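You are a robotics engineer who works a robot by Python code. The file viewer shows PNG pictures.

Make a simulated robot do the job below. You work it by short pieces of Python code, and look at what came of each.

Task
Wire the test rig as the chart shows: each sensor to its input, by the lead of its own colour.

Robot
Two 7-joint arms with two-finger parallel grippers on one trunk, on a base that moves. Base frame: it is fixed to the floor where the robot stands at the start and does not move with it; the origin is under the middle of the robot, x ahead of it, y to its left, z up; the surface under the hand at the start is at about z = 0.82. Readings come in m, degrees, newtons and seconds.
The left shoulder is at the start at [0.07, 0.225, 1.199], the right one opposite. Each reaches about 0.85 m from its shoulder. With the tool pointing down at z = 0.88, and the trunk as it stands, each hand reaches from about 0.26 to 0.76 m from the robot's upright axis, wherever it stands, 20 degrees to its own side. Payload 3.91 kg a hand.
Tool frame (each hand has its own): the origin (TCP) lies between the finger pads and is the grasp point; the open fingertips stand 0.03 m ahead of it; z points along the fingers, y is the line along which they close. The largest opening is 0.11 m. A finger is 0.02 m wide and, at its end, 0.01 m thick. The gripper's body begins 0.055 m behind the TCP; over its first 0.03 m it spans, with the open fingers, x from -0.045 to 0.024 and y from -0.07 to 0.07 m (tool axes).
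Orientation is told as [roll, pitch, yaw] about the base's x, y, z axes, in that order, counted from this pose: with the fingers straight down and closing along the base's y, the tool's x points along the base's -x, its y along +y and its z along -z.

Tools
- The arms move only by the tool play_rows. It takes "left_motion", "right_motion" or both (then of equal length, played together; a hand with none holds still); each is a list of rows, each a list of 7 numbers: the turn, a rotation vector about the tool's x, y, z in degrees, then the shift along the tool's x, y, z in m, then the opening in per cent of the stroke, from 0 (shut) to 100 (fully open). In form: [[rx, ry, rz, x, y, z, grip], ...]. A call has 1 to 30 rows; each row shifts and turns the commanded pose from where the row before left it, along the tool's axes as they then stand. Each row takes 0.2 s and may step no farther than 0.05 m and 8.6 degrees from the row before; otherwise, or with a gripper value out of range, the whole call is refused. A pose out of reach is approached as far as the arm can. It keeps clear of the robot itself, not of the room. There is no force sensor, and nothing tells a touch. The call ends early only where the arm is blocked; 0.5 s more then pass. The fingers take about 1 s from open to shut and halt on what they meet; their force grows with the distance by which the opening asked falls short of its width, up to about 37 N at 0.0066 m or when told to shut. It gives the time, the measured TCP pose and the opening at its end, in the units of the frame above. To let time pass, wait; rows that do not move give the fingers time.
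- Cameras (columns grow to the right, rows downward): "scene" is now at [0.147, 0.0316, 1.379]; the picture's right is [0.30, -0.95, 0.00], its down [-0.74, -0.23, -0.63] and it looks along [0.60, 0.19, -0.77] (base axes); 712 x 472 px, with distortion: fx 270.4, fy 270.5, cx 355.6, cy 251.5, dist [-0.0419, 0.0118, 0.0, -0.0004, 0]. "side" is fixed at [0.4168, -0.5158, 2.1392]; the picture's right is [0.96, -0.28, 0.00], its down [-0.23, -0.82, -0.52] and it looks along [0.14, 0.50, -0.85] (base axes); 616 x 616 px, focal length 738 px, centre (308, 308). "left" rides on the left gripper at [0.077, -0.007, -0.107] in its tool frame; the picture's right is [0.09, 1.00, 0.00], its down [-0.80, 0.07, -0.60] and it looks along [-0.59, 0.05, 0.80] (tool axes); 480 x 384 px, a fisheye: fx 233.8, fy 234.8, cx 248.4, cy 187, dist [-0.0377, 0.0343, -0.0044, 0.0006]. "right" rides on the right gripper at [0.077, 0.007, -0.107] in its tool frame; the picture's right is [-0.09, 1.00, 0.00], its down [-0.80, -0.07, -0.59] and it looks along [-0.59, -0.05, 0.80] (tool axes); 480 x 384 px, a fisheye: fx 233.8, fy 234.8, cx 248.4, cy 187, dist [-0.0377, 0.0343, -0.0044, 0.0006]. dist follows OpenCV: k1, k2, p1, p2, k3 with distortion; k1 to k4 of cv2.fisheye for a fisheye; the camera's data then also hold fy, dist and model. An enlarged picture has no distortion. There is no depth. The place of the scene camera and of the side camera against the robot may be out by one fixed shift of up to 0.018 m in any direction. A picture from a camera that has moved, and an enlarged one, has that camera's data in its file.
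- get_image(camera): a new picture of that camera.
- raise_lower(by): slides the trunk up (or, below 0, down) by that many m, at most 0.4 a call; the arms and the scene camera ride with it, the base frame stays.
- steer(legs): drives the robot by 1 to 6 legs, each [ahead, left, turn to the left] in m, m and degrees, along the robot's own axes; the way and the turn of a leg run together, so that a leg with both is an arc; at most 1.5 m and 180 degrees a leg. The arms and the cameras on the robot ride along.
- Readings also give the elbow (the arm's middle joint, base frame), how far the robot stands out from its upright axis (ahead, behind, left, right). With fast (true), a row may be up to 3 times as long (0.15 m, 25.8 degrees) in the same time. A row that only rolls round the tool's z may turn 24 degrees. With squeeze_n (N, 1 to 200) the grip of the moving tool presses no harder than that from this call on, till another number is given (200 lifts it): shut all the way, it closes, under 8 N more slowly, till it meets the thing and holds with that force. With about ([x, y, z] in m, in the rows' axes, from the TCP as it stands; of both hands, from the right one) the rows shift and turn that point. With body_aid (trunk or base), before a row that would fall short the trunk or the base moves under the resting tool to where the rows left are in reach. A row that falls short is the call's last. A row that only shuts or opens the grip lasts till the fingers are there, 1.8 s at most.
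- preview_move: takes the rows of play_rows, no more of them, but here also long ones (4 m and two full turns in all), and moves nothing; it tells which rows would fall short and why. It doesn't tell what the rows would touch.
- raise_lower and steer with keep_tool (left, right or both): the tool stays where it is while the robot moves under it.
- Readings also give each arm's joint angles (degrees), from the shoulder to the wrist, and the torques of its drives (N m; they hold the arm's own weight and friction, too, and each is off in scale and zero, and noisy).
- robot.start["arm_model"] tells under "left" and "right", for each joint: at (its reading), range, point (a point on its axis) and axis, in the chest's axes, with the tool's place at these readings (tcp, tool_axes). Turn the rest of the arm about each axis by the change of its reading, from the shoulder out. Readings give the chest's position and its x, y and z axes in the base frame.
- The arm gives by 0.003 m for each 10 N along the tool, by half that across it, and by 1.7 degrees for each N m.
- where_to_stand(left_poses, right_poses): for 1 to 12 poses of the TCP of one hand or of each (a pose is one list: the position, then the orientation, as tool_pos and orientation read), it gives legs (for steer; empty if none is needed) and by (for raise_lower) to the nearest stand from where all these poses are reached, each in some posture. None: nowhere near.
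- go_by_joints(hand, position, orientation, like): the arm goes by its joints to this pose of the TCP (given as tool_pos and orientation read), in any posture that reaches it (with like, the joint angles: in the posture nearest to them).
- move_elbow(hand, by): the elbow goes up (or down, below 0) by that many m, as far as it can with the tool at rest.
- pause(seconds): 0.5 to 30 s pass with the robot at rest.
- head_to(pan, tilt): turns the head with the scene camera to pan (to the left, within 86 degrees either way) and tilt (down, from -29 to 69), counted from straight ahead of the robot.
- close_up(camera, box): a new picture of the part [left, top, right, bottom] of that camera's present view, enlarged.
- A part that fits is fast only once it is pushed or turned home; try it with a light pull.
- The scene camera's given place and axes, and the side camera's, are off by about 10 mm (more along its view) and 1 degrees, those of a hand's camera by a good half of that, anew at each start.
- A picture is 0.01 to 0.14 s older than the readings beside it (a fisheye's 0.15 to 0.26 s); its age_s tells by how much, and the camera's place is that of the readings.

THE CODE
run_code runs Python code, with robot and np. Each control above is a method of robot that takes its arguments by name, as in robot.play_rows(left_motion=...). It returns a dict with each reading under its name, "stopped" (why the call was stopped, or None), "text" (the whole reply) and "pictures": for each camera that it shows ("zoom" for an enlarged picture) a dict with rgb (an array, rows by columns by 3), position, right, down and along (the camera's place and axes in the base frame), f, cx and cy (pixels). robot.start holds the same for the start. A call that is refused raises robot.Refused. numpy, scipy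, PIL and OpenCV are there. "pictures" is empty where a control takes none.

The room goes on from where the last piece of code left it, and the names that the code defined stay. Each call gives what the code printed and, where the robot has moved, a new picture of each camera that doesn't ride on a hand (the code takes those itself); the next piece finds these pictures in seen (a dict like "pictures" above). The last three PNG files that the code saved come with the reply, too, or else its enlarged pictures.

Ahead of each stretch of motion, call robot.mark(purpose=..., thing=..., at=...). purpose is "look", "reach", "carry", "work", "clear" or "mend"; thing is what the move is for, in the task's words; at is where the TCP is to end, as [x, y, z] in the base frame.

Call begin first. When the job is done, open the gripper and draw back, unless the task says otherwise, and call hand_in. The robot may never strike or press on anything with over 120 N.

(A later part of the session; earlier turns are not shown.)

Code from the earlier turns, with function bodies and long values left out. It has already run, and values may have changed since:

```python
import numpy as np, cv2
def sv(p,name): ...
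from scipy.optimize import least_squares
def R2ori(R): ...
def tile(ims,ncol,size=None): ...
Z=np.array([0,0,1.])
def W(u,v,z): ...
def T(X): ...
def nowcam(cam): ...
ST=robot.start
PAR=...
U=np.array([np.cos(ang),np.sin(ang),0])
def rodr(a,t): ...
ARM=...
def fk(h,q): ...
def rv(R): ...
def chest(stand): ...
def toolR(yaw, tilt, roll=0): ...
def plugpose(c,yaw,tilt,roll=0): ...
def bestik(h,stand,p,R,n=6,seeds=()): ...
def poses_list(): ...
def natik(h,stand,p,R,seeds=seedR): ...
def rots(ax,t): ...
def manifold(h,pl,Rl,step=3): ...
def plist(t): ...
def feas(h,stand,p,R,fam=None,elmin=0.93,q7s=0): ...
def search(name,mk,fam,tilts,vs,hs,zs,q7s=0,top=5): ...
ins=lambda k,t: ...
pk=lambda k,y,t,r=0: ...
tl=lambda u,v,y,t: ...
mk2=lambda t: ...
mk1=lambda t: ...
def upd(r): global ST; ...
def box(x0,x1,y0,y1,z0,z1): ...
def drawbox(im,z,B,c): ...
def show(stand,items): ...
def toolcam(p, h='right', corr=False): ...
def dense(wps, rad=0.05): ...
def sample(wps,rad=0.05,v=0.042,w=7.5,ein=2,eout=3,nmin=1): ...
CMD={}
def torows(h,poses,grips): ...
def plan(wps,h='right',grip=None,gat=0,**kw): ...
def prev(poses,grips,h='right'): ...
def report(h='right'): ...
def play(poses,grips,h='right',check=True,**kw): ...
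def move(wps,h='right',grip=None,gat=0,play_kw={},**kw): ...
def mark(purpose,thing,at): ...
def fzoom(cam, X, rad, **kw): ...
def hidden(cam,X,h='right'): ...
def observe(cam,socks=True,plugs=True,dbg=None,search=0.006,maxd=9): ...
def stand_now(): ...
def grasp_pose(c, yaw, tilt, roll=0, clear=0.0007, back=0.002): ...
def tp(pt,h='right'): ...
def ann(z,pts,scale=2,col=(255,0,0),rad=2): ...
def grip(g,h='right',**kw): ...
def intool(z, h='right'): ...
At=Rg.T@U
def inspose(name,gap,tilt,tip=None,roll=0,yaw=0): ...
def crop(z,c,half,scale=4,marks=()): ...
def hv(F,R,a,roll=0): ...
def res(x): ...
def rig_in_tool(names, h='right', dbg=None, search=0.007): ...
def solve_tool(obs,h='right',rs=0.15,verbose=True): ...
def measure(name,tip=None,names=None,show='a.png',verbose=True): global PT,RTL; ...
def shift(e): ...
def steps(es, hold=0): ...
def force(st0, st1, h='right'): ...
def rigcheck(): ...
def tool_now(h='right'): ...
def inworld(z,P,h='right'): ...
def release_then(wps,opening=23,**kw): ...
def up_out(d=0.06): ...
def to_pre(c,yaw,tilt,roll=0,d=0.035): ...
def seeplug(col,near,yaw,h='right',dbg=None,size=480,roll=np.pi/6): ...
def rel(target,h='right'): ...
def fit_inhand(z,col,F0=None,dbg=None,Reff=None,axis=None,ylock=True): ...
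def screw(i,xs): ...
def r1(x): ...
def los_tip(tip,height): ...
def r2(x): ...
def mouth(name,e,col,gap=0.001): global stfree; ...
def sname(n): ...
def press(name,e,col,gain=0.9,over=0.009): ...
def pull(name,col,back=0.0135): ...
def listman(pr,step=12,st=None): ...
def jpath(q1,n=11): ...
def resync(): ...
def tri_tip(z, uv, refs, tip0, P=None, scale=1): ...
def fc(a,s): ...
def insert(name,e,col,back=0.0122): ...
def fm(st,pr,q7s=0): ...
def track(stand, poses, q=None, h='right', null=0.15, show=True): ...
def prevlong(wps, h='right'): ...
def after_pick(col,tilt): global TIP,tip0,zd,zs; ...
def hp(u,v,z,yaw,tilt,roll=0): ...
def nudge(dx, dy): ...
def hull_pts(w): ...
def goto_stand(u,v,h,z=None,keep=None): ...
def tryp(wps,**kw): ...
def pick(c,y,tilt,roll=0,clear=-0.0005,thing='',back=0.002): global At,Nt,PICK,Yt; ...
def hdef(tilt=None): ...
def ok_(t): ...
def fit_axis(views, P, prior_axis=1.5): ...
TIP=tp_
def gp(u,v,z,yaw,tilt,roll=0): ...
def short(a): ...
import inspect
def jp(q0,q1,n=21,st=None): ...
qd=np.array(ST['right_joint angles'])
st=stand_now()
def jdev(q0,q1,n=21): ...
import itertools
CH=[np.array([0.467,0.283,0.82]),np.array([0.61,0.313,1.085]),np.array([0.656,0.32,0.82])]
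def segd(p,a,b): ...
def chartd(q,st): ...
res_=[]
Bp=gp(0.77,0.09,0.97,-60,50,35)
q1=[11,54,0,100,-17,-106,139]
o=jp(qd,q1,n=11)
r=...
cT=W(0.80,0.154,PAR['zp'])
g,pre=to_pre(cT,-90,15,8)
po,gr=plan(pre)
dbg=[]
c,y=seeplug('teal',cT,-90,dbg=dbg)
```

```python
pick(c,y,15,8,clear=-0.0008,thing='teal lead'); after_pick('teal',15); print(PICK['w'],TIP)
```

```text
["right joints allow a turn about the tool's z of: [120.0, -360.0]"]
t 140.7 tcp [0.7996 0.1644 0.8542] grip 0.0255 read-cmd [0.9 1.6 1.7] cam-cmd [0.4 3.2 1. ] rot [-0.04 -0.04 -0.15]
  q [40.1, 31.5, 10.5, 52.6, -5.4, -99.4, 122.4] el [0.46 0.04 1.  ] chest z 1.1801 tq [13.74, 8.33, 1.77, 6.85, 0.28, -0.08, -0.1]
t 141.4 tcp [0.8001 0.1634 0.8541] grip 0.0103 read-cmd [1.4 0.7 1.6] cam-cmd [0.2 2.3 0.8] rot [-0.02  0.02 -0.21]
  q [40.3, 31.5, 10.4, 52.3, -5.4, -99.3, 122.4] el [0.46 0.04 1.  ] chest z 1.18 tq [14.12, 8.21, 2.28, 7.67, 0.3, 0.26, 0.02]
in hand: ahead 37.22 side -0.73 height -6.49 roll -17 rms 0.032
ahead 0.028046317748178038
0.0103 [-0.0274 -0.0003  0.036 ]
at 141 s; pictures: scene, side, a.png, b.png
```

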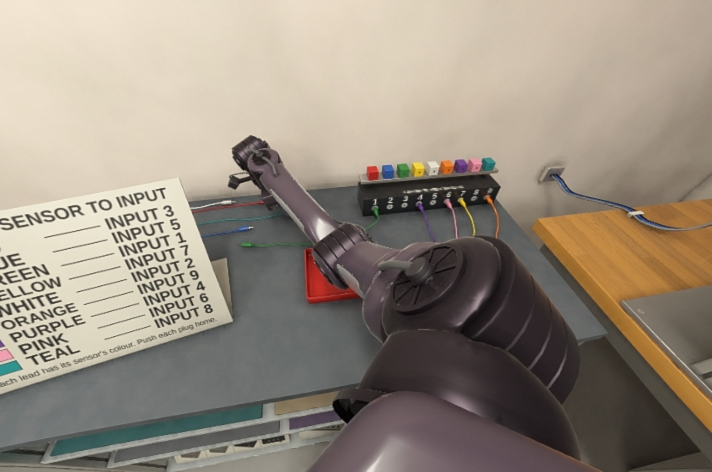

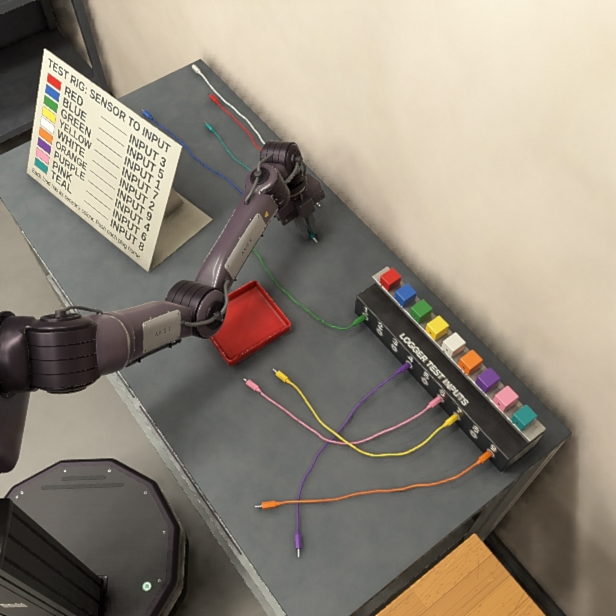

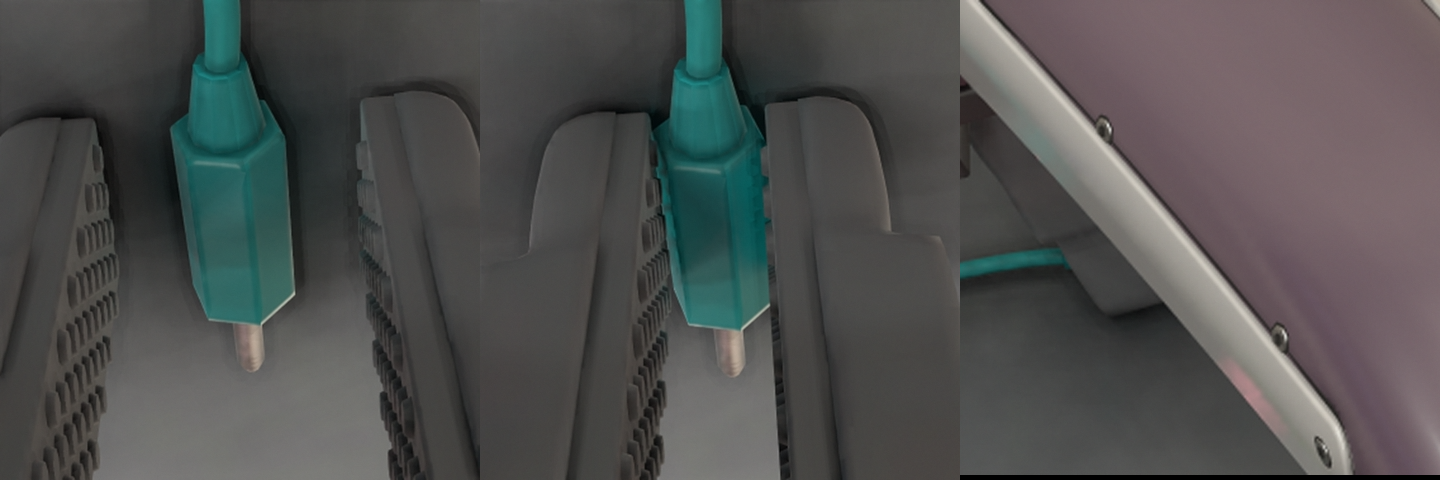

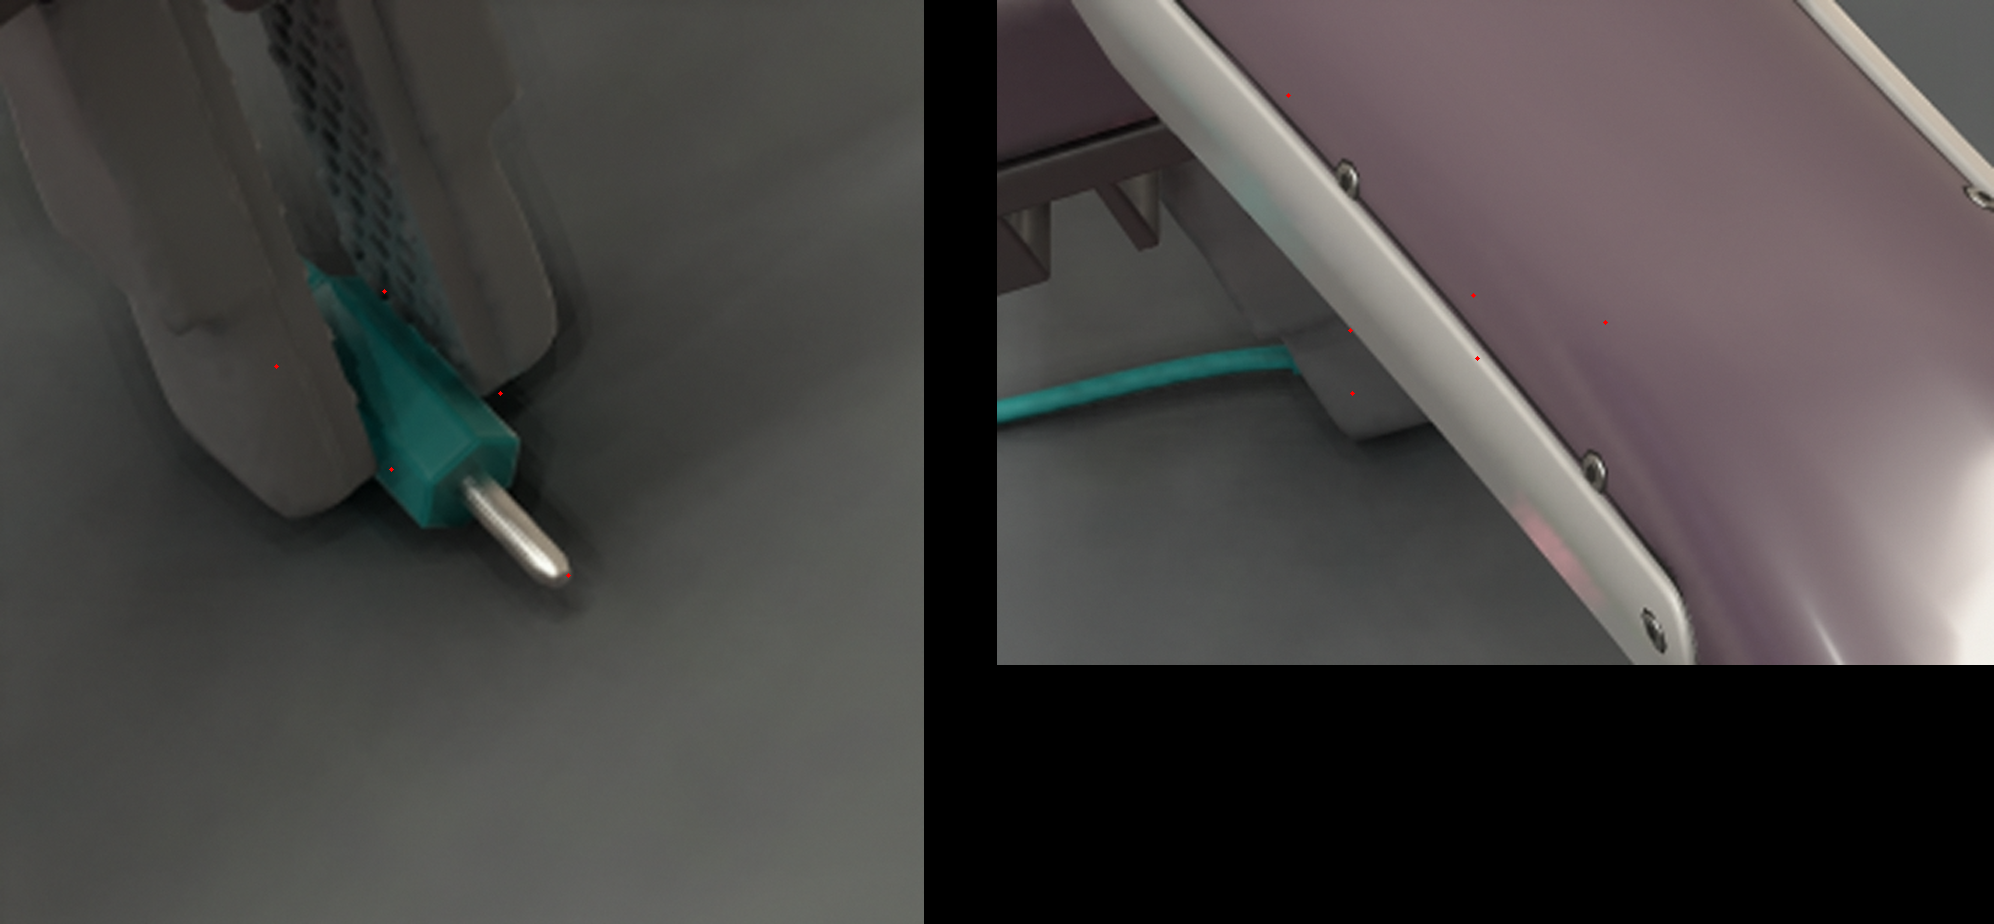

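```python
p0,R0=CMD['right']; t1=inspose('I8',0.009,15)
up=[(p0+Z*0.05,R0),hp(0.80,0.155,1.05,-55,35,10),hp(0.79,0.14,1.27,10,65),hp(0.70,0.03,1.305,40,80),hp(0.615,-0.09,1.29,60,80)]
dn=[hp(0.615,-0.092,1.24,60,72),hp(0.635,-0.23,1.15,45,50),hp(0.675,-0.37,0.97,12,22),(t1[0]-U*0.03+Z*0.015,t1[1]),t1]
print(short(prevlong(up))); print(short(prevlong(up+dn))); print(len(plan(up)[0]))
print(prevlong(up+dn+[(t1[0]+U*0.032,t1[1])]))
```

```text
(row 6: joint 6 at its end (1 is at the shoulder);@[0.79 0.17 1.05]
(row 5: joint 6 at its end (1 is at the shoulder);@[0.79 0.17 1.06]
27
right hand would fall short: row 5, 6, 13, 14, 15, 16, 17, 18, 19, 20, 21, 22, 23, 24, 25, 26, 27, 28, 29, 30 (row 5: joint 6 at its end (1 is at the shoulder); short by 0.013 m and 2.0 degrees; another posture of the arm reaches  @[0.79 0.17 1.06]
at 141 s; pictures: scene, side
```

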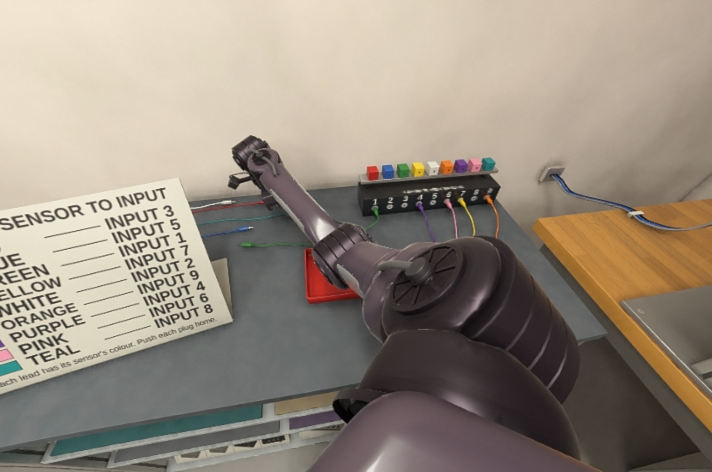

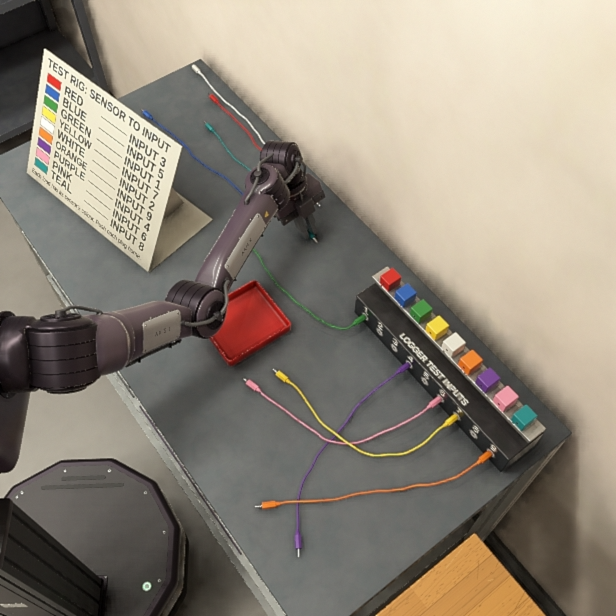

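```python
ups={}
for nm,w in {'a':[(0.805,0.155,1.0,-50,30,25),(0.80,0.145,1.15,0,55,10),(0.79,0.13,1.27,25,75,0)],
             'b':[(0.805,0.155,1.0,-45,35,25),(0.80,0.145,1.15,-5,62,10),(0.79,0.13,1.27,15,80,0)],
             'c':[(0.805,0.155,0.98,-50,25,30),(0.80,0.145,1.12,0,50,20),(0.79,0.13,1.27,30,78,5)]}.items():
    for mid in [[(0.70,0.03,1.305,45,82),(0.615,-0.09,1.29,60,80)],[(0.70,0.03,1.305,60,82),(0.615,-0.09,1.29,80,80)],[(0.70,0.03,1.305,20,85),(0.615,-0.09,1.29,20,85)]]:
        up=[(p0+Z*0.04,R0)]+[hp(*a) for a in w+mid]; yw=mid[-1][3]
        dn=[hp(0.615,-0.092,1.24,yw,72),hp(0.635,-0.23,1.15,yw*0.65,50),hp(0.675,-0.37,0.97,10,22),(t1[0]-U*0.03+Z*0.015,t1[1]),t1]
        print(nm,yw,len(plan(up)[0]),short(prevlong(up)),'|',short(prevlong(up+dn+[(t1[0]+U*0.032,t1[1])])))
print(feas('right',stand_now(),t1[0]+U*0.024,t1[1]),feas('right',stand_now(),t1[0]+U*0.024,t1[1],'down'))
```

```text
a 60 27 (row 21: joint 6 at its end (1 is at the shoulder)@[0.69 0.02 1.3 ] | (row 16: joint 6 at its end (1 is at the shoulder)@[0.69 0.02 1.3 ]
a 80 29 (row 21: joint 6 at its end (1 is at the shoulder)@[0.71 0.04 1.3 ] | (row 15: joint 6 at its end (1 is at the shoulder)@[0.71 0.04 1.3 ]
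a 20 27 (row 25: joint 6 at its end (1 is at the shoulder)@[ 0.59 -0.1   1.29] | (row 19: joint 6 at its end (1 is at the shoulder)@[ 0.59 -0.1   1.27]
b 60 27 OK | (row 20: joint 1, 5 at its end (1 is at the should@[ 0.6  -0.15  1.23]
b 80 29 (row 26: joint 1, 5 at its end (1 is at the should@[ 0.63 -0.08  1.3 ] | (row 18: joint 1, 5 at its end (1 is at the should@[ 0.63 -0.09  1.29]
b 20 26 OK | (row 21: joint 1, 5 at its end (1 is at the should@[ 0.6  -0.18  1.2 ]
c 60 28 (row 21: joint 6 at its end (1 is at the shoulder)@[0.69 0.02 1.3 ] | (row 17: joint 6 at its end (1 is at the shoulder)@[ 0.65 -0.04  1.3 ]
c 80 29 (row 21: joint 6 at its end (1 is at the shoulder)@[0.72 0.05 1.29] | (row 15: joint 6 at its end (1 is at the shoulder)@[0.72 0.05 1.29]
c 20 28 (row 25: joint 6 at its end (1 is at the shoulder)@[ 0.59 -0.1   1.29] | (row 19: joint 6 at its end (1 is at the shoulder)@[ 0.59 -0.1   1.27]
(np.float64(35.987739763962786), array([  37.,  110., -111.,   51.,   -9.,   44.,  129.]), array([ 0.43, -0.23,  1.24])) (np.float64(27.618877984286904), array([  8.,  57.,  94.,  43.,  44., -87., -83.]), array([ 0.45, -0.15,  1.04]))
at 141 s; pictures: scene, side
```

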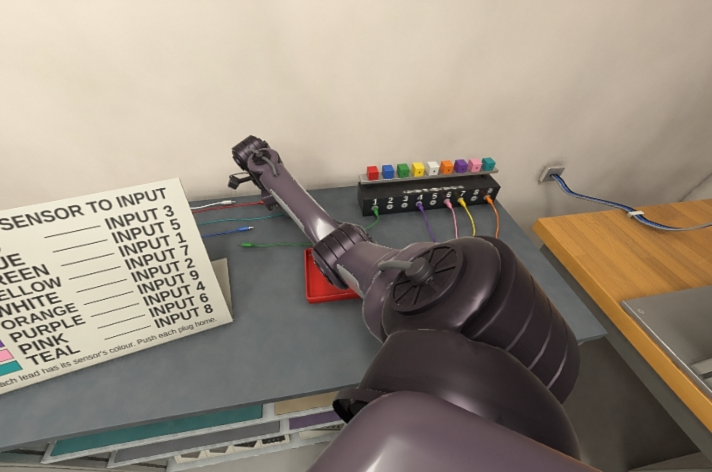

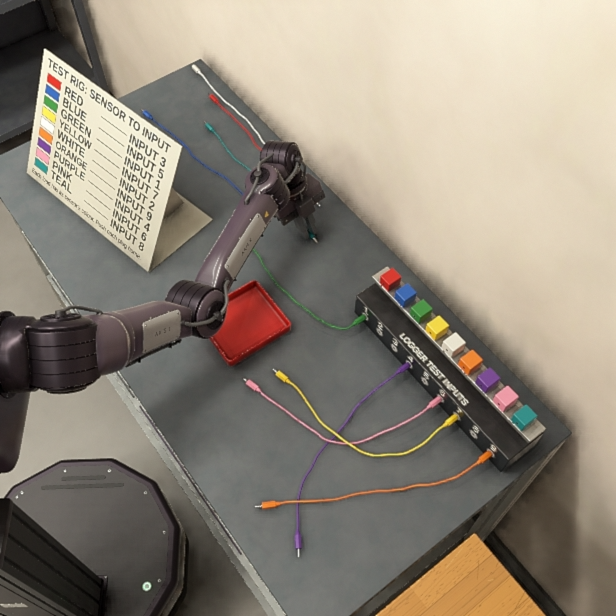

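```python
print('I8'); listman(t1,step=16)
for a in [(0.79,0.13,1.27,15,80,0),(0.615,-0.09,1.29,20,85),(0.615,-0.09,1.29,-20,85),(0.635,-0.23,1.15,0,60)]:
    print(a); listman(hp(*a),step=20)
```

```text
I8
[ 149.   79.   75.   45.   60.   22. -171.] [ 0.48 -0.18  1.21]
[  97.   82.  102.   36.   73.    2. -155.] [ 0.49 -0.17  1.18]
[  46.   77.  117.   29.   79.  -30. -139.] [ 0.49 -0.16  1.14]
[  22.   68.  103.   32.   77.  -66. -123.] [ 0.48 -0.16  1.09]
[  10.   60.   95.   40.   67.  -84. -107.] [ 0.46 -0.15  1.05]
[  5.  54.  94.  49.  53. -91. -91.] [ 0.44 -0.15  1.02]
[  3.  50.  96.  55.  35. -93. -75.] [ 0.43 -0.15  1.  ]
[  2.  48.  99.  58.  17. -94. -59.] [ 0.42 -0.15  0.99]
[  1.  47. 103.  59.  -2. -94. -43.] [ 0.42 -0.15  0.99]
[ -1.  48. 108.  58. -21. -94. -27.] [ 0.42 -0.16  0.99]
[ -4.  50. 112.  53. -40. -93. -11.] [ 0.41 -0.17  1.  ]
[ -9.  53. 116.  47. -56. -90.   5.] [ 0.41 -0.19  1.02]
[-20.  57. 117.  38. -70. -81.  21.] [ 0.41 -0.22  1.04]
[-38.  60. 109.  30. -79. -58.  37.] [ 0.4  -0.24  1.08]
[-62.  63.  91.  30. -79. -21.  53.] [ 0.4  -0.26  1.12]
[ -31.  101. -105.   45.   60.   22. -171.] [ 0.48 -0.18  1.21]
[160. 123. -63.  38. -70. -81.  21.] [ 0.41 -0.22  1.04]
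[142. 120. -71.  30. -79. -58.  37.] [ 0.4  -0.24  1.08]
[118. 117. -89.  30. -79. -21.  53.] [ 0.4  -0.26  1.12]
[  97.  116. -102.   38.  -70.    8.   69.] [ 0.39 -0.27  1.16]
[  77.  116. -107.   47.  -57.   25.   85.] [ 0.39 -0.27  1.2 ]
[  61.  116. -109.   53.  -40.   34.  101.] [ 0.4  -0.26  1.23]
[  46.  116. -110.   58.  -22.   39.  117.] [ 0.41 -0.25  1.25]
[  32.  114. -112.   59.   -3.   41.  133.] [ 0.42 -0.23  1.27]
[  19.  112. -113.   58.   17.   40.  149.] [ 0.44 -0.21  1.27]
[   4.  108. -114.   55.   35.   36.  165.] [ 0.46 -0.2   1.25]
(0.79, 0.13, 1.27, 15, 80, 0)
[ 166.   -6.  131.  116.   11.  -22. -171.] [0.26 0.06 1.47]
[ 140.  -21.  106.  115.   32.  -27. -151.] [0.26 0.19 1.4 ]
[ 107.  -23.   74.  113.   51.  -38. -131.] [0.3  0.26 1.27]
[  80.  -11.   46.  111.   65.  -52. -111.] [0.36 0.25 1.14]
[ 62.   5.  30. 111.  71. -65. -91.] [0.41 0.18 1.06]
[ 52.  16.  23. 111.  66. -74. -71.] [0.44 0.12 1.02]
[ 45.  21.  22. 113.  51. -77. -51.] [0.44 0.09 1.  ]
[ 40.  24.  25. 115.  32. -79. -31.] [0.44 0.06 0.98]
[ 37.  25.  30. 116.  11. -79. -11.] [0.44 0.05 0.98]
[ 36.  27.  34. 116. -11. -79.   9.] [0.44 0.03 0.98]
[ 35.  30.  37. 115. -32. -79.  29.] [0.45 0.02 0.98]
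[ 36.  35.  38. 113. -51. -77.  49.] [0.47 0.   1.  ]
[ 35.  44.  36. 111. -65. -74.  69.] [ 0.48 -0.03  1.02]
[ 28.  57.  33. 111. -71. -66.  89.] [ 0.49 -0.1   1.05]
[ -4.  78.  47. 111. -65. -53. 109.] [ 0.48 -0.18  1.13]
[ 44. 110. -22. 113. -51. -38. 129.] [ 0.43 -0.22  1.26]
[ 21. 137. -22. 115. -32. -28. 149.] [ 0.36 -0.19  1.39]
(0.615, -0.09, 1.29, 20, 85)
[-65.  28. 134. 139. -62.   0. 109.] [ 0.21 -0.3   1.08]
(0.615, -0.09, 1.29, -20, 85)
(0.635, -0.23, 1.15, 0, 60)
at 141 s; pictures: none, as the robot has not moved
```

```python
def optpath(keys,q0,qend,st,pt=None,wsm=1.0,mg=22,elz=0.97,ends=None,verbose=True):
    # keys: places (table frame) of the held plug's centre; free orientation; returns poses
    c,Rc=chest(st); m=ARM['right']; n=len(keys); pt=(TIP-At*0.026) if pt is None else pt
    K=[W(*k) for k in keys]; q0=np.radians(q0); qe=np.radians(qend)
    def one(q,k):
        x,R,Ps,_=fk('right',q); X=c+Rc@x; R=Rc@R; a=R@At; el=T(c+Rc@Ps[3]); w5=T(c+Rc@Ps[4]); w6=T(c+Rc@Ps[5]); cam=T(X+R@[0.085,0,-0.107])
        mar=np.degrees(np.minimum(q-m['lo'],m['hi']-q))
        return np.r_[(X+R@pt-K[k])/0.004,np.maximum(mg-mar,0)/5,max(0.0-a[2],0)/0.05,max(R[2,2]-0.1,0)/0.05,max(elz-el[2],0)/0.01,
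                     max(w5[0]-0.82,0)/0.01,max(w6[0]-0.82,0)/0.01,max(cam[0]-0.86,0)/0.01,max(0.95-cam[2],0)/0.01,max(0.05-chartd(np.degrees(q),st),0)/0.01]
    def res(x):
        Q=x.reshape(n,7); A=np.r_[q0[None],Q,qe[None]]
        return np.r_[np.concatenate([one(Q[k],k) for k in range(n)]),(np.diff(A,axis=0)*np.array([1,1,1,0.7,1,1,0.7])).ravel()/0.25*wsm,np.diff(A,2,axis=0).ravel()/0.25*wsm]
    x0=np.array([q0+(qe-q0)*(k+1)/(n+1) for k in range(n)]).ravel()
    r0=res(x0); L=len(one(q0,0)); S=np.zeros((len(r0),n*7),bool)
    for k in range(n): S[k*L:(k+1)*L,k*7:(k+1)*7]=1
    o_=n*L
    for k in range(n+1):
        for j in range(7):
            for kk in(k-1,k):
                if 0<=kk<n: S[o_+k*7+j,kk*7+j]=1
    o_+=(n+1)*7
    for k in range(n):
        for j in range(7):
            for kk in(k-1,k,k+1):
                if 0<=kk<n: S[o_+k*7+j,kk*7+j]=1
    o=least_squares(res,x0,jac_sparsity=S,max_nfev=150); Q=o.x.reshape(n,7); wps=[]
    for q in Q:
        x,R,Ps,_=fk('right',q); X=c+Rc@x; R=Rc@R; wps.append((X,R))
        if verbose: print(T(X+R@pt).round(2),np.degrees(q).round(0),'plug',T(R@At).round(2),'fing',T(R[:,2]).round(2),'el',T(c+Rc@fk('right',q)[2][3]).round(2))
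    return wps,Q
keys=[(0.803,0.155,0.92),(0.803,0.155,1.03),(0.80,0.15,1.15),(0.79,0.13,1.27),(0.71,0.03,1.305),(0.62,-0.09,1.29),(0.62,-0.10,1.23),(0.635,-0.22,1.15),(0.655,-0.31,1.05),(0.68,-0.38,0.95)]
wps,Q=optpath(keys,ST['right_joint angles'],[2,48,99,58,17,-94,-59],stand_now())
full=[(p0+Z*0.03,R0)]+wps+[(t1[0]-U*0.03+Z*0.015,t1[1]),t1]
print(short(prevlong(full[:7])),'|',short(prevlong(full+[(t1[0]+U*0.032,t1[1])])),len(plan(full)[0]))
```

```text
[0.8  0.16 0.92] [  28.   32.   14.   81.   -2. -100.  108.] plug [ 0.29 -0.96  0.02] fing [ 0.44 -0.15 -0.89] el [ 0.44 -0.    0.97]
[0.8  0.16 1.03] [ 26.  33.  19.  98.   1. -97.  92.] plug [ 0.48 -0.87  0.1 ] fing [ 0.67 -0.01 -0.75] el [ 0.44 -0.01  0.97]
[0.8  0.15 1.15] [ 32.  31.  24. 107.   4. -94.  77.] plug [ 0.58 -0.8   0.16] fing [ 0.82  0.16 -0.55] el [0.45 0.01 0.97]
[0.79 0.13 1.27] [ 42.  27.  29. 113.   7. -88.  61.] plug [ 0.59 -0.77  0.24] fing [ 0.92  0.28 -0.29] el [0.45 0.06 1.  ]
[0.71 0.03 1.31] [ 44.  21.  42. 131.  11. -95.  45.] plug [ 0.52 -0.82  0.25] fing [ 0.96  0.25 -0.12] el [0.44 0.08 0.99]
[ 0.62 -0.09  1.29] [  45.   17.   58.  149.   16. -100.   28.] plug [ 0.32 -0.91  0.27] fing [1.   0.06 0.01] el [0.43 0.09 0.99]
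[ 0.62 -0.1   1.23] [  43.   12.   65.  150.   20. -102.   12.] plug [ 0.37 -0.85  0.37] fing [ 0.99  0.08 -0.12] el [0.41 0.1  0.97]
[ 0.64 -0.22  1.15] [ 41.  18.  83. 140.  22. -98.  -6.] plug [ 0.27 -0.87  0.41] fing [ 0.95 -0.13 -0.29] el [0.42 0.07 0.97]
[ 0.66 -0.31  1.05] [ 37.  25.  97. 123.  23. -96. -23.] plug [ 0.39 -0.82  0.42] fing [ 0.85 -0.17 -0.49] el [0.44 0.03 0.97]
[ 0.68 -0.38  0.95] [ 23.  35. 106.  97.  22. -96. -41.] plug [ 0.7  -0.61  0.37] fing [ 0.69 -0.07 -0.72] el [ 0.43 -0.05  0.96]
(row 19: the arm would meet the robot's body; shor@[ 0.59 -0.09  1.29] | (row 15: the arm would meet the robot's body; shor@[ 0.6  -0.08  1.28] 39
at 141 s; pictures: scene, side
```

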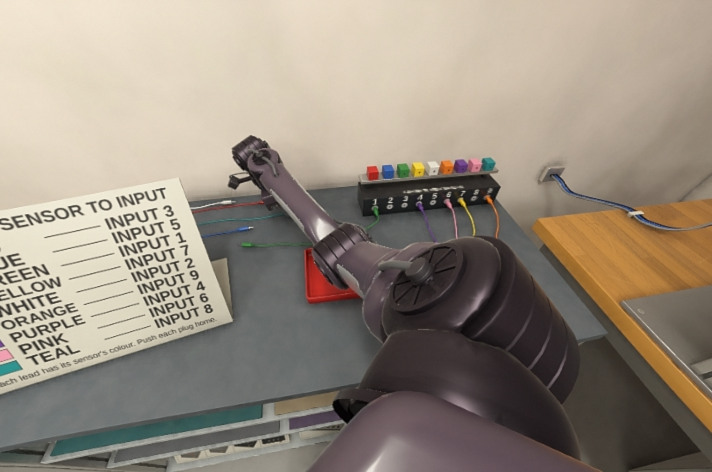

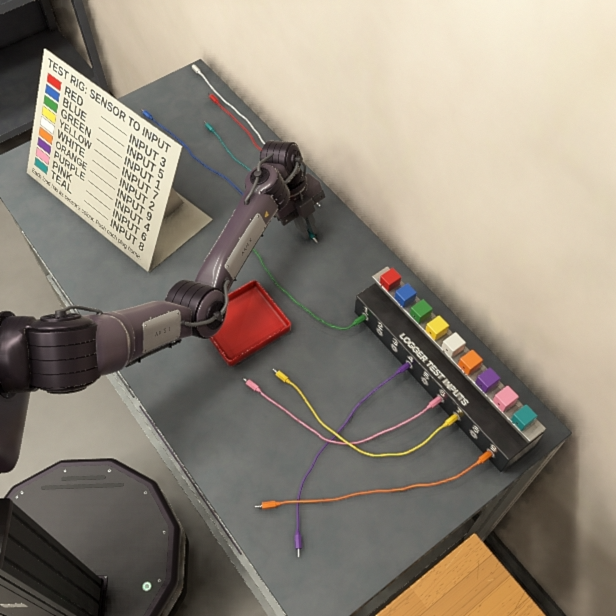

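```python
keys=[(0.803,0.155,0.92),(0.803,0.155,1.03),(0.80,0.15,1.15),(0.79,0.13,1.27),(0.715,-0.02,1.31),(0.655,-0.21,1.31),(0.54,-0.37,1.305),(0.425,-0.44,1.28),(0.425,-0.44,1.23),(0.51,-0.43,1.14),(0.60,-0.42,1.03),(0.675,-0.41,0.93)]
wps,Q=optpath(keys,ST['right_joint angles'],[2,48,99,58,17,-94,-59],stand_now(),mg=15)
full=[(p0+Z*0.03,R0)]+wps+[(t1[0]-U*0.03+Z*0.015,t1[1]),t1]
print(short(prevlong(full[:9])),'|',short(prevlong(full+[(t1[0]+U*0.032,t1[1])])),len(plan(full[:9])[0]),len(plan(full)[0]))
```

```text
[0.8  0.16 0.92] [  32.   32.   15.   77.   -6. -103.  108.] plug [ 0.28 -0.96 -0.  ] fing [ 0.36 -0.16 -0.92] el [0.45 0.01 0.98]
[0.8  0.16 1.03] [  31.   31.   21.   94.   -5. -102.   94.] plug [ 0.48 -0.88  0.04] fing [ 0.59 -0.01 -0.81] el [0.44 0.01 0.97]
[0.8  0.15 1.15] [ 36.  31.  25. 104.  -4. -98.  80.] plug [ 0.6  -0.79  0.14] fing [ 0.77  0.14 -0.62] el [0.45 0.03 0.99]
[0.79 0.13 1.27] [ 44.  29.  29. 111.  -3. -92.  66.] plug [ 0.6  -0.74  0.29] fing [ 0.91  0.26 -0.34] el [0.46 0.05 1.01]
[ 0.72 -0.02  1.31] [  43.   30.   46.  129.   -0. -100.   53.] plug [ 0.43 -0.84  0.33] fing [ 0.97  0.11 -0.2 ] el [0.46 0.04 1.  ]
[ 0.66 -0.21  1.31] [  43.   39.   68.  133.    3. -102.   39.] plug [ 0.13 -0.95  0.3 ] fing [ 0.97 -0.18 -0.14] el [ 0.48 -0.01  1.02]
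[ 0.54 -0.37  1.31] [  43.   52.   88.  133.    7. -101.   25.] plug [-0.21 -0.94  0.25] fing [ 0.87 -0.48 -0.06] el [ 0.5  -0.06  1.06]
[ 0.43 -0.44  1.28] [  41.   60.  104.  135.   10. -100.   11.] plug [-0.44 -0.86  0.25] fing [ 0.73 -0.68 -0.01] el [ 0.5  -0.1   1.08]
[ 0.43 -0.44  1.23] [  37.   56.  111.  137.   13. -102.   -3.] plug [-0.37 -0.85  0.39] fing [ 0.73 -0.67 -0.1 ] el [ 0.49 -0.09  1.05]
[ 0.51 -0.43  1.14] [  32.   44.  113.  129.   15. -102.  -17.] plug [ 0.01 -0.87  0.49] fing [ 0.8  -0.49 -0.35] el [ 0.47 -0.06  1.  ]
[ 0.6  -0.42  1.03] [  24.   38.  113.  111.   17. -102.  -31.] plug [ 0.47 -0.76  0.45] fing [ 0.76 -0.23 -0.61] el [ 0.44 -0.06  0.97]
[ 0.68 -0.41  0.93] [  13.   40.  110.   86.   17. -100.  -45.] plug [ 0.85 -0.45  0.28] fing [ 0.57 -0.01 -0.82] el [ 0.42 -0.1   0.97]
OK | (row 19: the arm would meet the robot's body; shor@[ 0.42 -0.42  1.22] 30 48
at 141 s; pictures: scene, side
```

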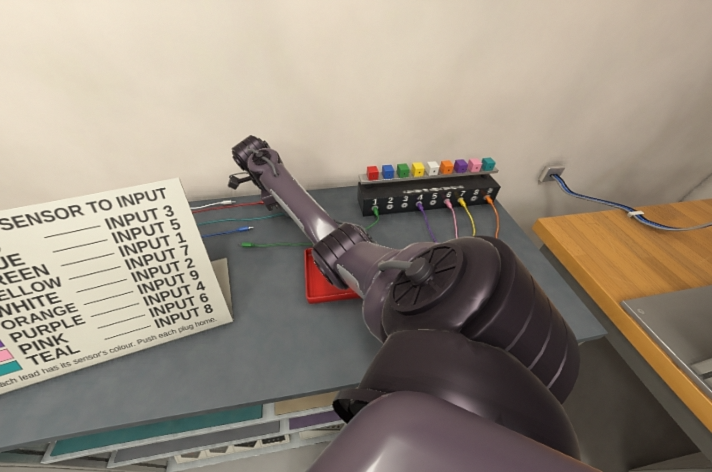

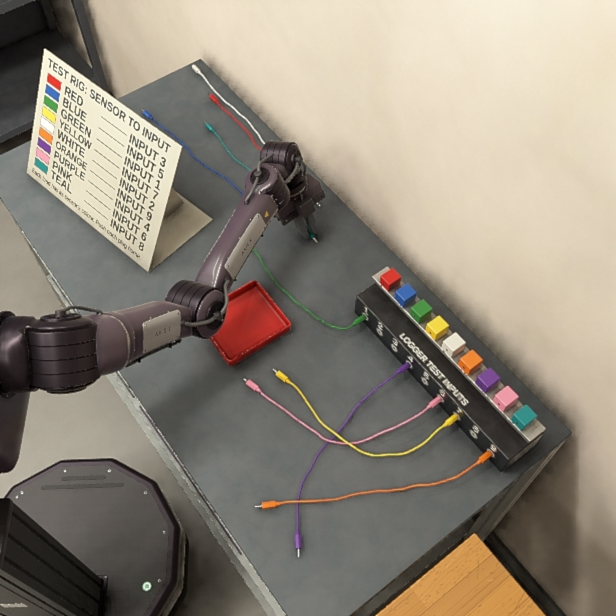

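```python
src=inspect.getsource(optpath).replace("ends=None,","upk=None,q4max=125,").replace("max(0.0-a[2],0)/0.05,","max((0.0 if upk is None else upk[k])-a[2],0)/0.05,max(np.degrees(q[3])-q4max,0)/2,")
exec(src)
for land,q4m in [((0.44,-0.44),126),((0.46,-0.45),122)]:
    keys=[(0.803,0.155,0.92),(0.803,0.155,1.03),(0.80,0.15,1.15),(0.79,0.13,1.27),(0.72,-0.02,1.31),(0.665,-0.21,1.31),(0.56,-0.37,1.305),(*land,1.28),(*land,1.23),(0.53,-0.43,1.14),(0.61,-0.42,1.03),(0.675,-0.41,0.93)]
    wps,Q=optpath(keys,ST['right_joint angles'],[2,48,99,58,17,-94,-59],stand_now(),mg=12,upk=[0,0,0.1,0.4,0.6,0.7,0.8,0.85,0.85,0.6,0.3,0],q4max=q4m)
    full=[(p0+Z*0.03,R0)]+wps+[(t1[0]-U*0.03+Z*0.015,t1[1]),t1]
    print(short(prevlong(full[:9])),'|',short(prevlong(full+[(t1[0]+U*0.032,t1[1])])),len(plan(full[:9])[0]),len(plan(full)[0]))
```

```text
[0.8  0.16 0.92] [  34.   33.   11.   74.   -1. -105.  112.] plug [ 0.17 -0.99 -0.  ] fing [ 0.33 -0.2  -0.92] el [0.45 0.01 0.99]
[0.8  0.16 1.03] [  32.   36.   13.   91.    4. -105.  100.] plug [ 0.33 -0.94  0.01] fing [ 0.56 -0.09 -0.82] el [ 0.46 -0.    0.99]
[0.8  0.15 1.15] [  35.   39.   16.  102.    8. -101.   85.] plug [ 0.48 -0.87  0.12] fing [ 0.77  0.05 -0.64] el [ 0.47 -0.    1.  ]
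[0.79 0.13 1.27] [ 39.  39.  20. 111.  10. -93.  62.] plug [ 0.55 -0.74  0.4 ] fing [ 0.93  0.15 -0.35] el [0.48 0.   1.02]
[ 0.72 -0.02  1.31] [ 29.  42.  42. 128.   8. -99.  26.] plug [ 0.43 -0.47  0.77] fing [ 0.98 -0.01 -0.22] el [ 0.47 -0.04  1.  ]
[ 0.67 -0.21  1.31] [  4.  46.  78. 132. -11. -96. -41.] plug [0.68 0.55 0.49] fing [ 0.87 -0.47 -0.15] el [ 0.43 -0.13  0.99]
[ 0.56 -0.37  1.3 ] [ -66.   37.  115.  127.  -84. -106. -170.] plug [-0.76 -0.4   0.51] fing [ 0.32 -0.91  0.27] el [ 0.26 -0.3   1.09]
[ 0.44 -0.44  1.28] [ -62.   23.  119.  128.  -79. -112. -181.] plug [-0.83 -0.13  0.54] fing [-0.01 -0.98  0.22] el [ 0.2  -0.29  1.06]
[ 0.44 -0.44  1.23] [   6.   55.  126.  129.   13. -113.  -92.] plug [0.77 0.18 0.61] fing [ 0.73 -0.6  -0.33] el [ 0.44 -0.16  1.02]
[ 0.53 -0.43  1.14] [  25.   48.  115.  122.   39. -109.  -56.] plug [ 0.26 -0.67  0.7 ] fing [ 0.88 -0.36 -0.31] el [ 0.46 -0.09  1.01]
[ 0.61 -0.42  1.03] [  22.   42.  113.  107.   40. -104.  -47.] plug [ 0.43 -0.8   0.42] fing [ 0.82 -0.16 -0.54] el [ 0.44 -0.08  0.98]
[ 0.68 -0.41  0.93] [  12.   41.  109.   85.   30. -100.  -50.] plug [ 0.8  -0.53  0.27] fing [ 0.6  0.  -0.8] el [ 0.42 -0.11  0.97]
(row 11: the arm would meet the robot's body; shor@[ 0.69 -0.05  1.31] | (row 7: the arm would meet the robot's body; short@[ 0.68 -0.07  1.31] 49 86
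[0.8  0.16 0.92] [  34.   33.   11.   74.    1. -105.  110.] plug [ 0.16 -0.99 -0.  ] fing [ 0.33 -0.21 -0.92] el [0.45 0.01 0.99]
[0.8  0.16 1.03] [  33.   37.   12.   90.    7. -105.   97.] plug [ 0.33 -0.94  0.02] fing [ 0.56 -0.1  -0.82] el [ 0.46 -0.    0.99]
[0.8  0.15 1.15] [  37.   40.   13.  101.   12. -103.   81.] plug [ 0.49 -0.86  0.13] fing [ 0.76  0.03 -0.65] el [ 0.48 -0.01  1.01]
[0.79 0.13 1.27] [ 42.  41.  17. 109.  15. -97.  58.] plug [ 0.57 -0.72  0.4 ] fing [ 0.91  0.14 -0.4 ] el [ 0.49 -0.    1.03]
[ 0.72 -0.02  1.31] [  33.   46.   39.  124.   15. -106.   22.] plug [ 0.5  -0.47  0.72] fing [ 0.95  0.   -0.3 ] el [ 0.48 -0.05  1.02]
[ 0.67 -0.21  1.31] [   7.   51.   75.  129.   -6. -104.  -44.] plug [0.71 0.51 0.48] fing [ 0.85 -0.46 -0.24] el [ 0.44 -0.14  1.01]
[ 0.56 -0.37  1.3 ] [ -64.   39.  113.  124.  -83. -111. -171.] plug [-0.79 -0.36  0.5 ] fing [ 0.27 -0.92  0.27] el [ 0.28 -0.3   1.09]
[ 0.46 -0.45  1.28] [ -63.   27.  118.  123.  -79. -113. -181.] plug [-0.82 -0.14  0.55] fing [-0.02 -0.98  0.2 ] el [ 0.22 -0.3   1.07]
[ 0.46 -0.45  1.23] [   7.   57.  126.  125.   13. -112.  -92.] plug [0.77 0.2  0.6 ] fing [ 0.75 -0.55 -0.35] el [ 0.44 -0.16  1.03]
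[ 0.53 -0.43  1.14] [  26.   49.  115.  122.   39. -109.  -57.] plug [ 0.26 -0.67  0.69] fing [ 0.89 -0.35 -0.3 ] el [ 0.46 -0.09  1.01]
[ 0.61 -0.42  1.03] [  23.   42.  113.  107.   40. -104.  -47.] plug [ 0.43 -0.8   0.42] fing [ 0.83 -0.16 -0.54] el [ 0.45 -0.08  0.98]
[ 0.68 -0.41  0.93] [  13.   41.  109.   85.   30. -100.  -51.] plug [ 0.8  -0.53  0.28] fing [ 0.6  0.  -0.8] el [ 0.42 -0.11  0.97]
(row 11: the arm would meet the robot's body; shor@[ 0.69 -0.04  1.32] | (row 7: the arm would meet the robot's body; short@[ 0.68 -0.08  1.32] 48 86
at 141 s; pictures: scene, side
```

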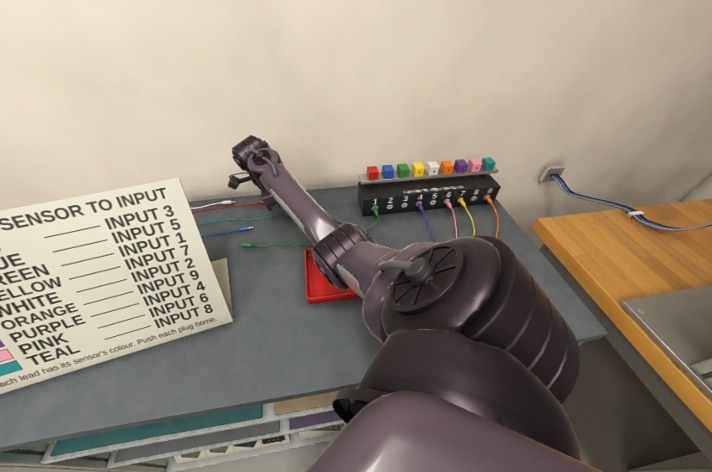

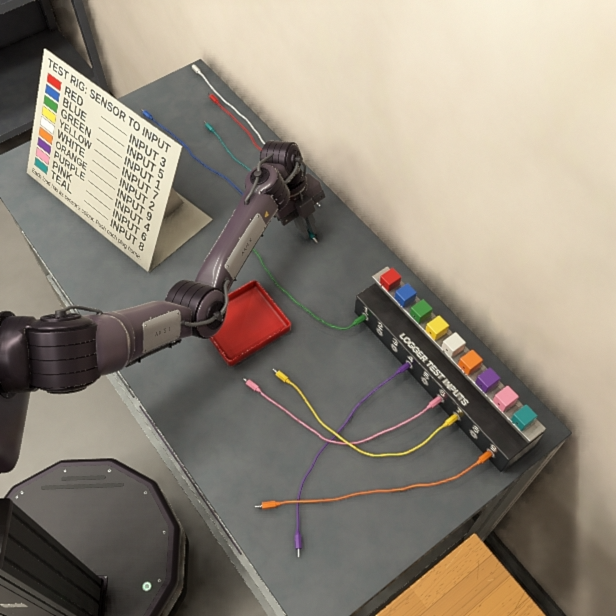

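```python
def camclear(q):
    x,R,Ps,_=fk('right',q); c_=x+R@[0.08,0.007,-0.11]; return min(segd(c_,Ps[3],Ps[4]),segd(c_,Ps[4],Ps[5]))
for q in [[43,52,88,133,7,-101,25],[41,60,104,135,10,-100,11],[37,56,111,137,13,-102,-3],[29,42,42,128,8,-99,26],[36,27,34,116,-11,-79,9],[2,48,99,58,17,-94,-59],[-9,53,116,47,-56,-90,5]]: print(q,round(camclear(np.radians(q)),3))
src2=src.replace("max(np.degrees(q[3])-q4max,0)/2,","max(np.degrees(q[3])-q4max,0)/2,max(cc-camclear(q),0)/0.003,").replace("upk=None,","upk=None,cc=0.09,init=None,").replace("r0=res(x0)","x0=x0 if init is None else np.radians(init).ravel(); r0=res(x0)")
exec(src2)
land=(0.44,-0.44)
keys=[(0.803,0.155,0.92),(0.803,0.155,1.03),(0.80,0.15,1.15),(0.79,0.13,1.27),(0.73,-0.02,1.31),(0.665,-0.21,1.31),(0.56,-0.37,1.305),(*land,1.28),(*land,1.23),(0.53,-0.43,1.14),(0.61,-0.42,1.03),(0.675,-0.41,0.93)]
init=np.array([[32,32,15,77,-6,-103,108],[31,31,21,94,-5,-102,84],[36,31,25,104,-4,-88,50],[44,29,29,111,-3,-80,0],[43,30,46,129,0,-95,-45],[43,39,68,133,3,-102,-59],[43,52,88,133,7,-101,-60],[41,60,104,133,10,-100,-60],[37,56,111,133,13,-102,-60],[32,44,113,129,15,-102,-60],[24,38,113,111,17,-102,-60],[13,40,110,86,17,-100,-60]])
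wps,Q=optpath(keys,ST['right_joint angles'],[2,48,99,58,17,-94,-59],stand_now(),mg=12,q4max=130,init=init)
full=[(p0+Z*0.03,R0)]+wps+[(t1[0]-U*0.03+Z*0.015,t1[1]),t1]
print(short(prevlong(full[:9])),'|',short(prevlong(full+[(t1[0]+U*0.032,t1[1])])),len(plan(full[:9])[0]),len(plan(full)[0]))
```

```text
[43, 52, 88, 133, 7, -101, 25] 0.077
[41, 60, 104, 135, 10, -100, 11] 0.07
[37, 56, 111, 137, 13, -102, -3] 0.063
[29, 42, 42, 128, 8, -99, 26] 0.08
[36, 27, 34, 116, -11, -79, 9] 0.095
[2, 48, 99, 58, 17, -94, -59] 0.1
[-9, 53, 116, 47, -56, -90, 5] 0.081
[0.8  0.16 0.92] [  33.   31.   17.   76.   -6. -104.   92.] plug [ 0.5  -0.86  0.04] fing [ 0.34 -0.15 -0.93] el [0.45 0.02 0.98]
[0.8  0.16 1.03] [  30.   30.   23.   95.   -7. -101.   61.] plug [ 0.81 -0.51  0.28] fing [ 0.6   0.01 -0.8 ] el [0.44 0.01 0.97]
[0.8  0.15 1.15] [ 31.  30.  28. 108.  -8. -93.  30.] plug [ 0.75 -0.08  0.65] fing [ 0.83  0.16 -0.54] el [0.44 0.01 0.97]
[0.79 0.13 1.27] [ 36.  29.  32. 115.  -8. -83.  -2.] plug [0.4  0.28 0.87] fing [ 0.95  0.23 -0.21] el [0.45 0.03 0.98]
[ 0.73 -0.02  1.31] [ 33.  30.  48. 130.  -6. -88. -30.] plug [0.33 0.47 0.82] fing [ 1.    0.03 -0.09] el [0.45 0.01 0.98]
[ 0.67 -0.21  1.31] [ 34.  40.  70. 132.  -3. -98. -48.] plug [0.51 0.38 0.78] fing [ 0.95 -0.27 -0.15] el [ 0.47 -0.03  1.  ]
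[ 0.56 -0.37  1.3 ] [  35.   53.   91.  129.    1. -102.  -57.] plug [0.5  0.09 0.86] fing [ 0.86 -0.49 -0.14] el [ 0.49 -0.08  1.04]
[ 0.44 -0.44  1.28] [  36.   62.  108.  132.    4. -105.  -61.] plug [ 0.33 -0.15  0.93] fing [ 0.77 -0.63 -0.1 ] el [ 0.49 -0.12  1.08]
[ 0.44 -0.44  1.23] [  33.   59.  114.  132.    7. -107.  -62.] plug [ 0.36 -0.25  0.9 ] fing [ 0.78 -0.6  -0.19] el [ 0.48 -0.11  1.06]
[ 0.53 -0.43  1.14] [  28.   47.  114.  124.   10. -106.  -62.] plug [ 0.58 -0.27  0.77] fing [ 0.81 -0.41 -0.42] el [ 0.46 -0.08  1.  ]
[ 0.61 -0.42  1.03] [  20.   40.  113.  108.   13. -104.  -62.] plug [ 0.79 -0.25  0.55] fing [ 0.73 -0.18 -0.66] el [ 0.44 -0.08  0.97]
[ 0.68 -0.41  0.93] [  10.   41.  109.   85.   15. -101.  -60.] plug [ 0.95 -0.15  0.29] fing [ 0.53 -0.   -0.85] el [ 0.42 -0.11  0.97]
OK | OK 37 50
at 141 s; pictures: scene, side
```

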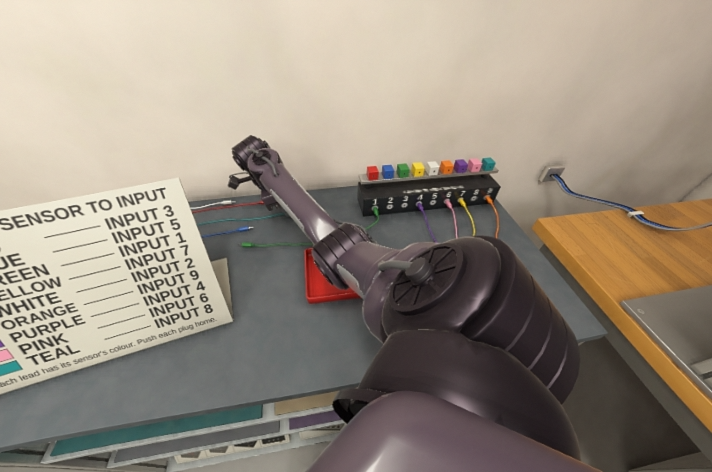

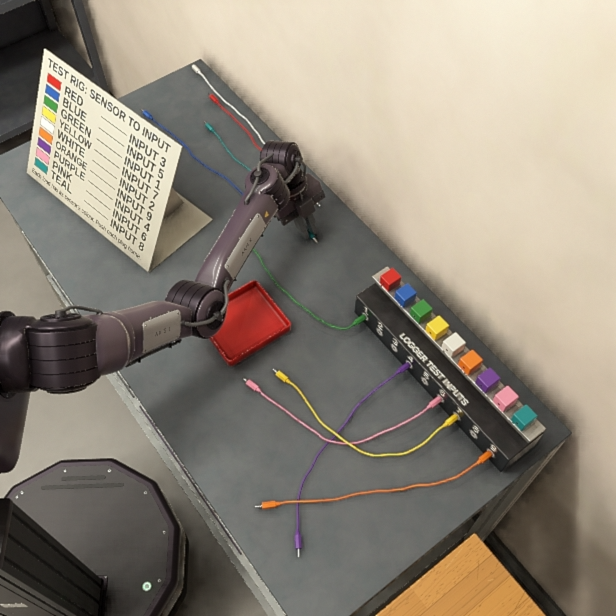

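```python
mark('carry','teal lead to input 8',t1[0])
po,gr=plan(full[:9],rad=0.06,ein=2,eout=4); print(len(po))
k=19
print([T(p+R@(TIP-At*0.026)).round(2) for p,R in po[k-2:k+1]])
play(po[:k],gr[:k])
zs1=nowcam('side')['rgb'].copy(); nowcam('right'); z1=fzoom('right',tp([-0.008,0,0.032]),0.026)
sv(tile([z1['rgb'],np.ascontiguousarray(zs1[60:540,100:580])],2),'a.png')
rest=(po[k:],gr[k:]); print(prev(*rest)[:200])
```

```text
37
[array([0.79, 0.13, 1.23]), array([0.79, 0.12, 1.26]), array([0.77, 0.09, 1.28])]
["right joints allow a turn about the tool's z of: [310.0, -280.0]"]
t 145.7 tcp [0.7582 0.1133 1.2612] grip 0.0103 read-cmd [ 0.7  0.2 -0.8] cam-cmd [ 0.4  2.7 -2.7] rot [ 0.1   0.26 -0.06]
  q [40.4, 33.2, 40.5, 112.4, -64.7, -82.3, 47.3] el [0.47 0.02 1.  ] chest z 1.1791 tq [10.08, 8.11, 0.16, 4.46, 1.05, 0.67, 0.02]
every row is in reach
at 146 s; pictures: scene, side, a.png
```

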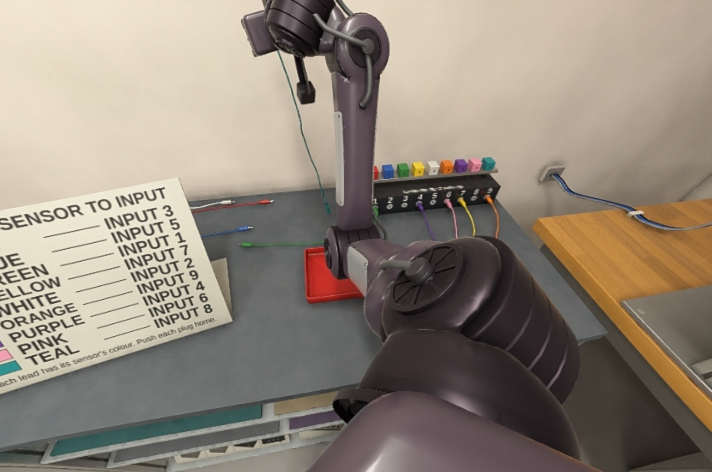

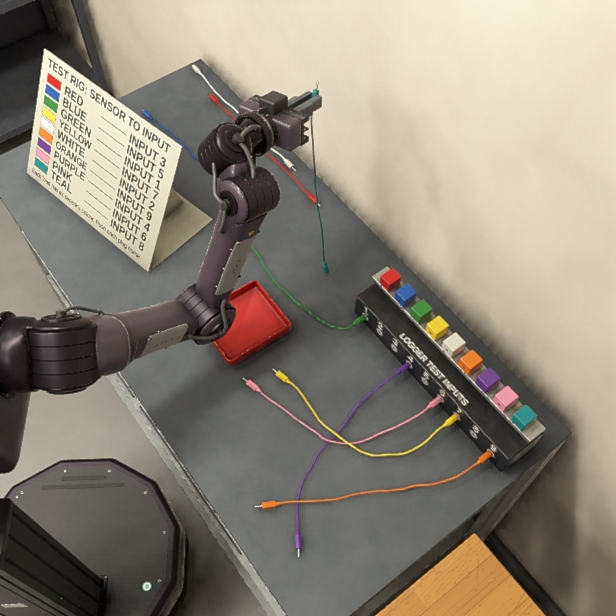

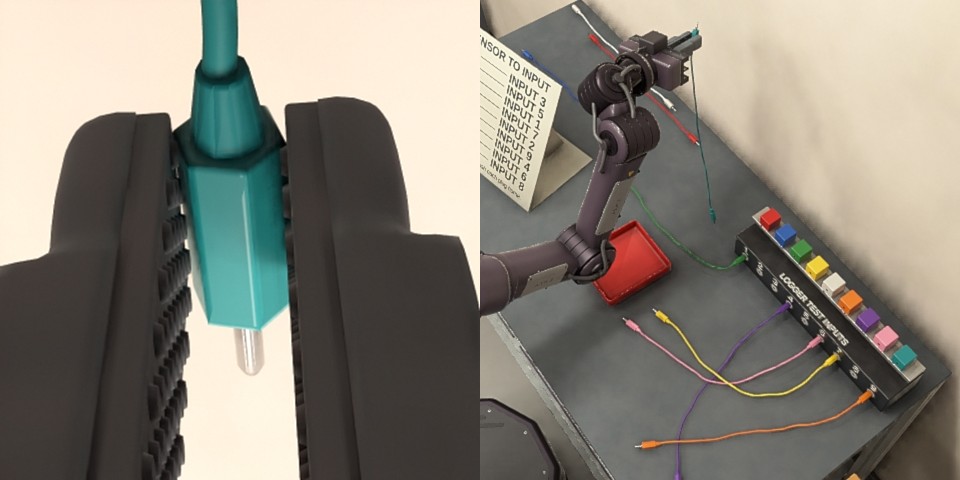

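```python
a=prevlong(full[5:]+[(t1[0]+U*0.032,t1[1])]); print(short(a))
if ok_(a):
    po,gr=plan(full[5:9],rad=0.06,ein=2,eout=5); print(len(po)); play(po,gr)
    print(short(prevlong(full[9:]+[(t1[0]+U*0.032,t1[1])])))
```

```text
OK
20
["right joints allow a turn about the tool's z of: [20.0, -130.0]"]
t 155.0 tcp [ 0.4175 -0.4221  1.2796] grip 0.0103 read-cmd [-0.9  0.1 -1.2] cam-cmd [ 0.7  2.2 -0.7] rot [ 0.   -0.02 -0.04]
  q [55.6, 64.4, 97.5, 131.5, -14.7, -105.1, -53.2] el [ 0.5  -0.1   1.11] chest z 1.1806 tq [-1.78, 6.32, -6.38, 0.51, -0.66, 0.82, 0.05]
OK
at 155 s; pictures: scene, side
```

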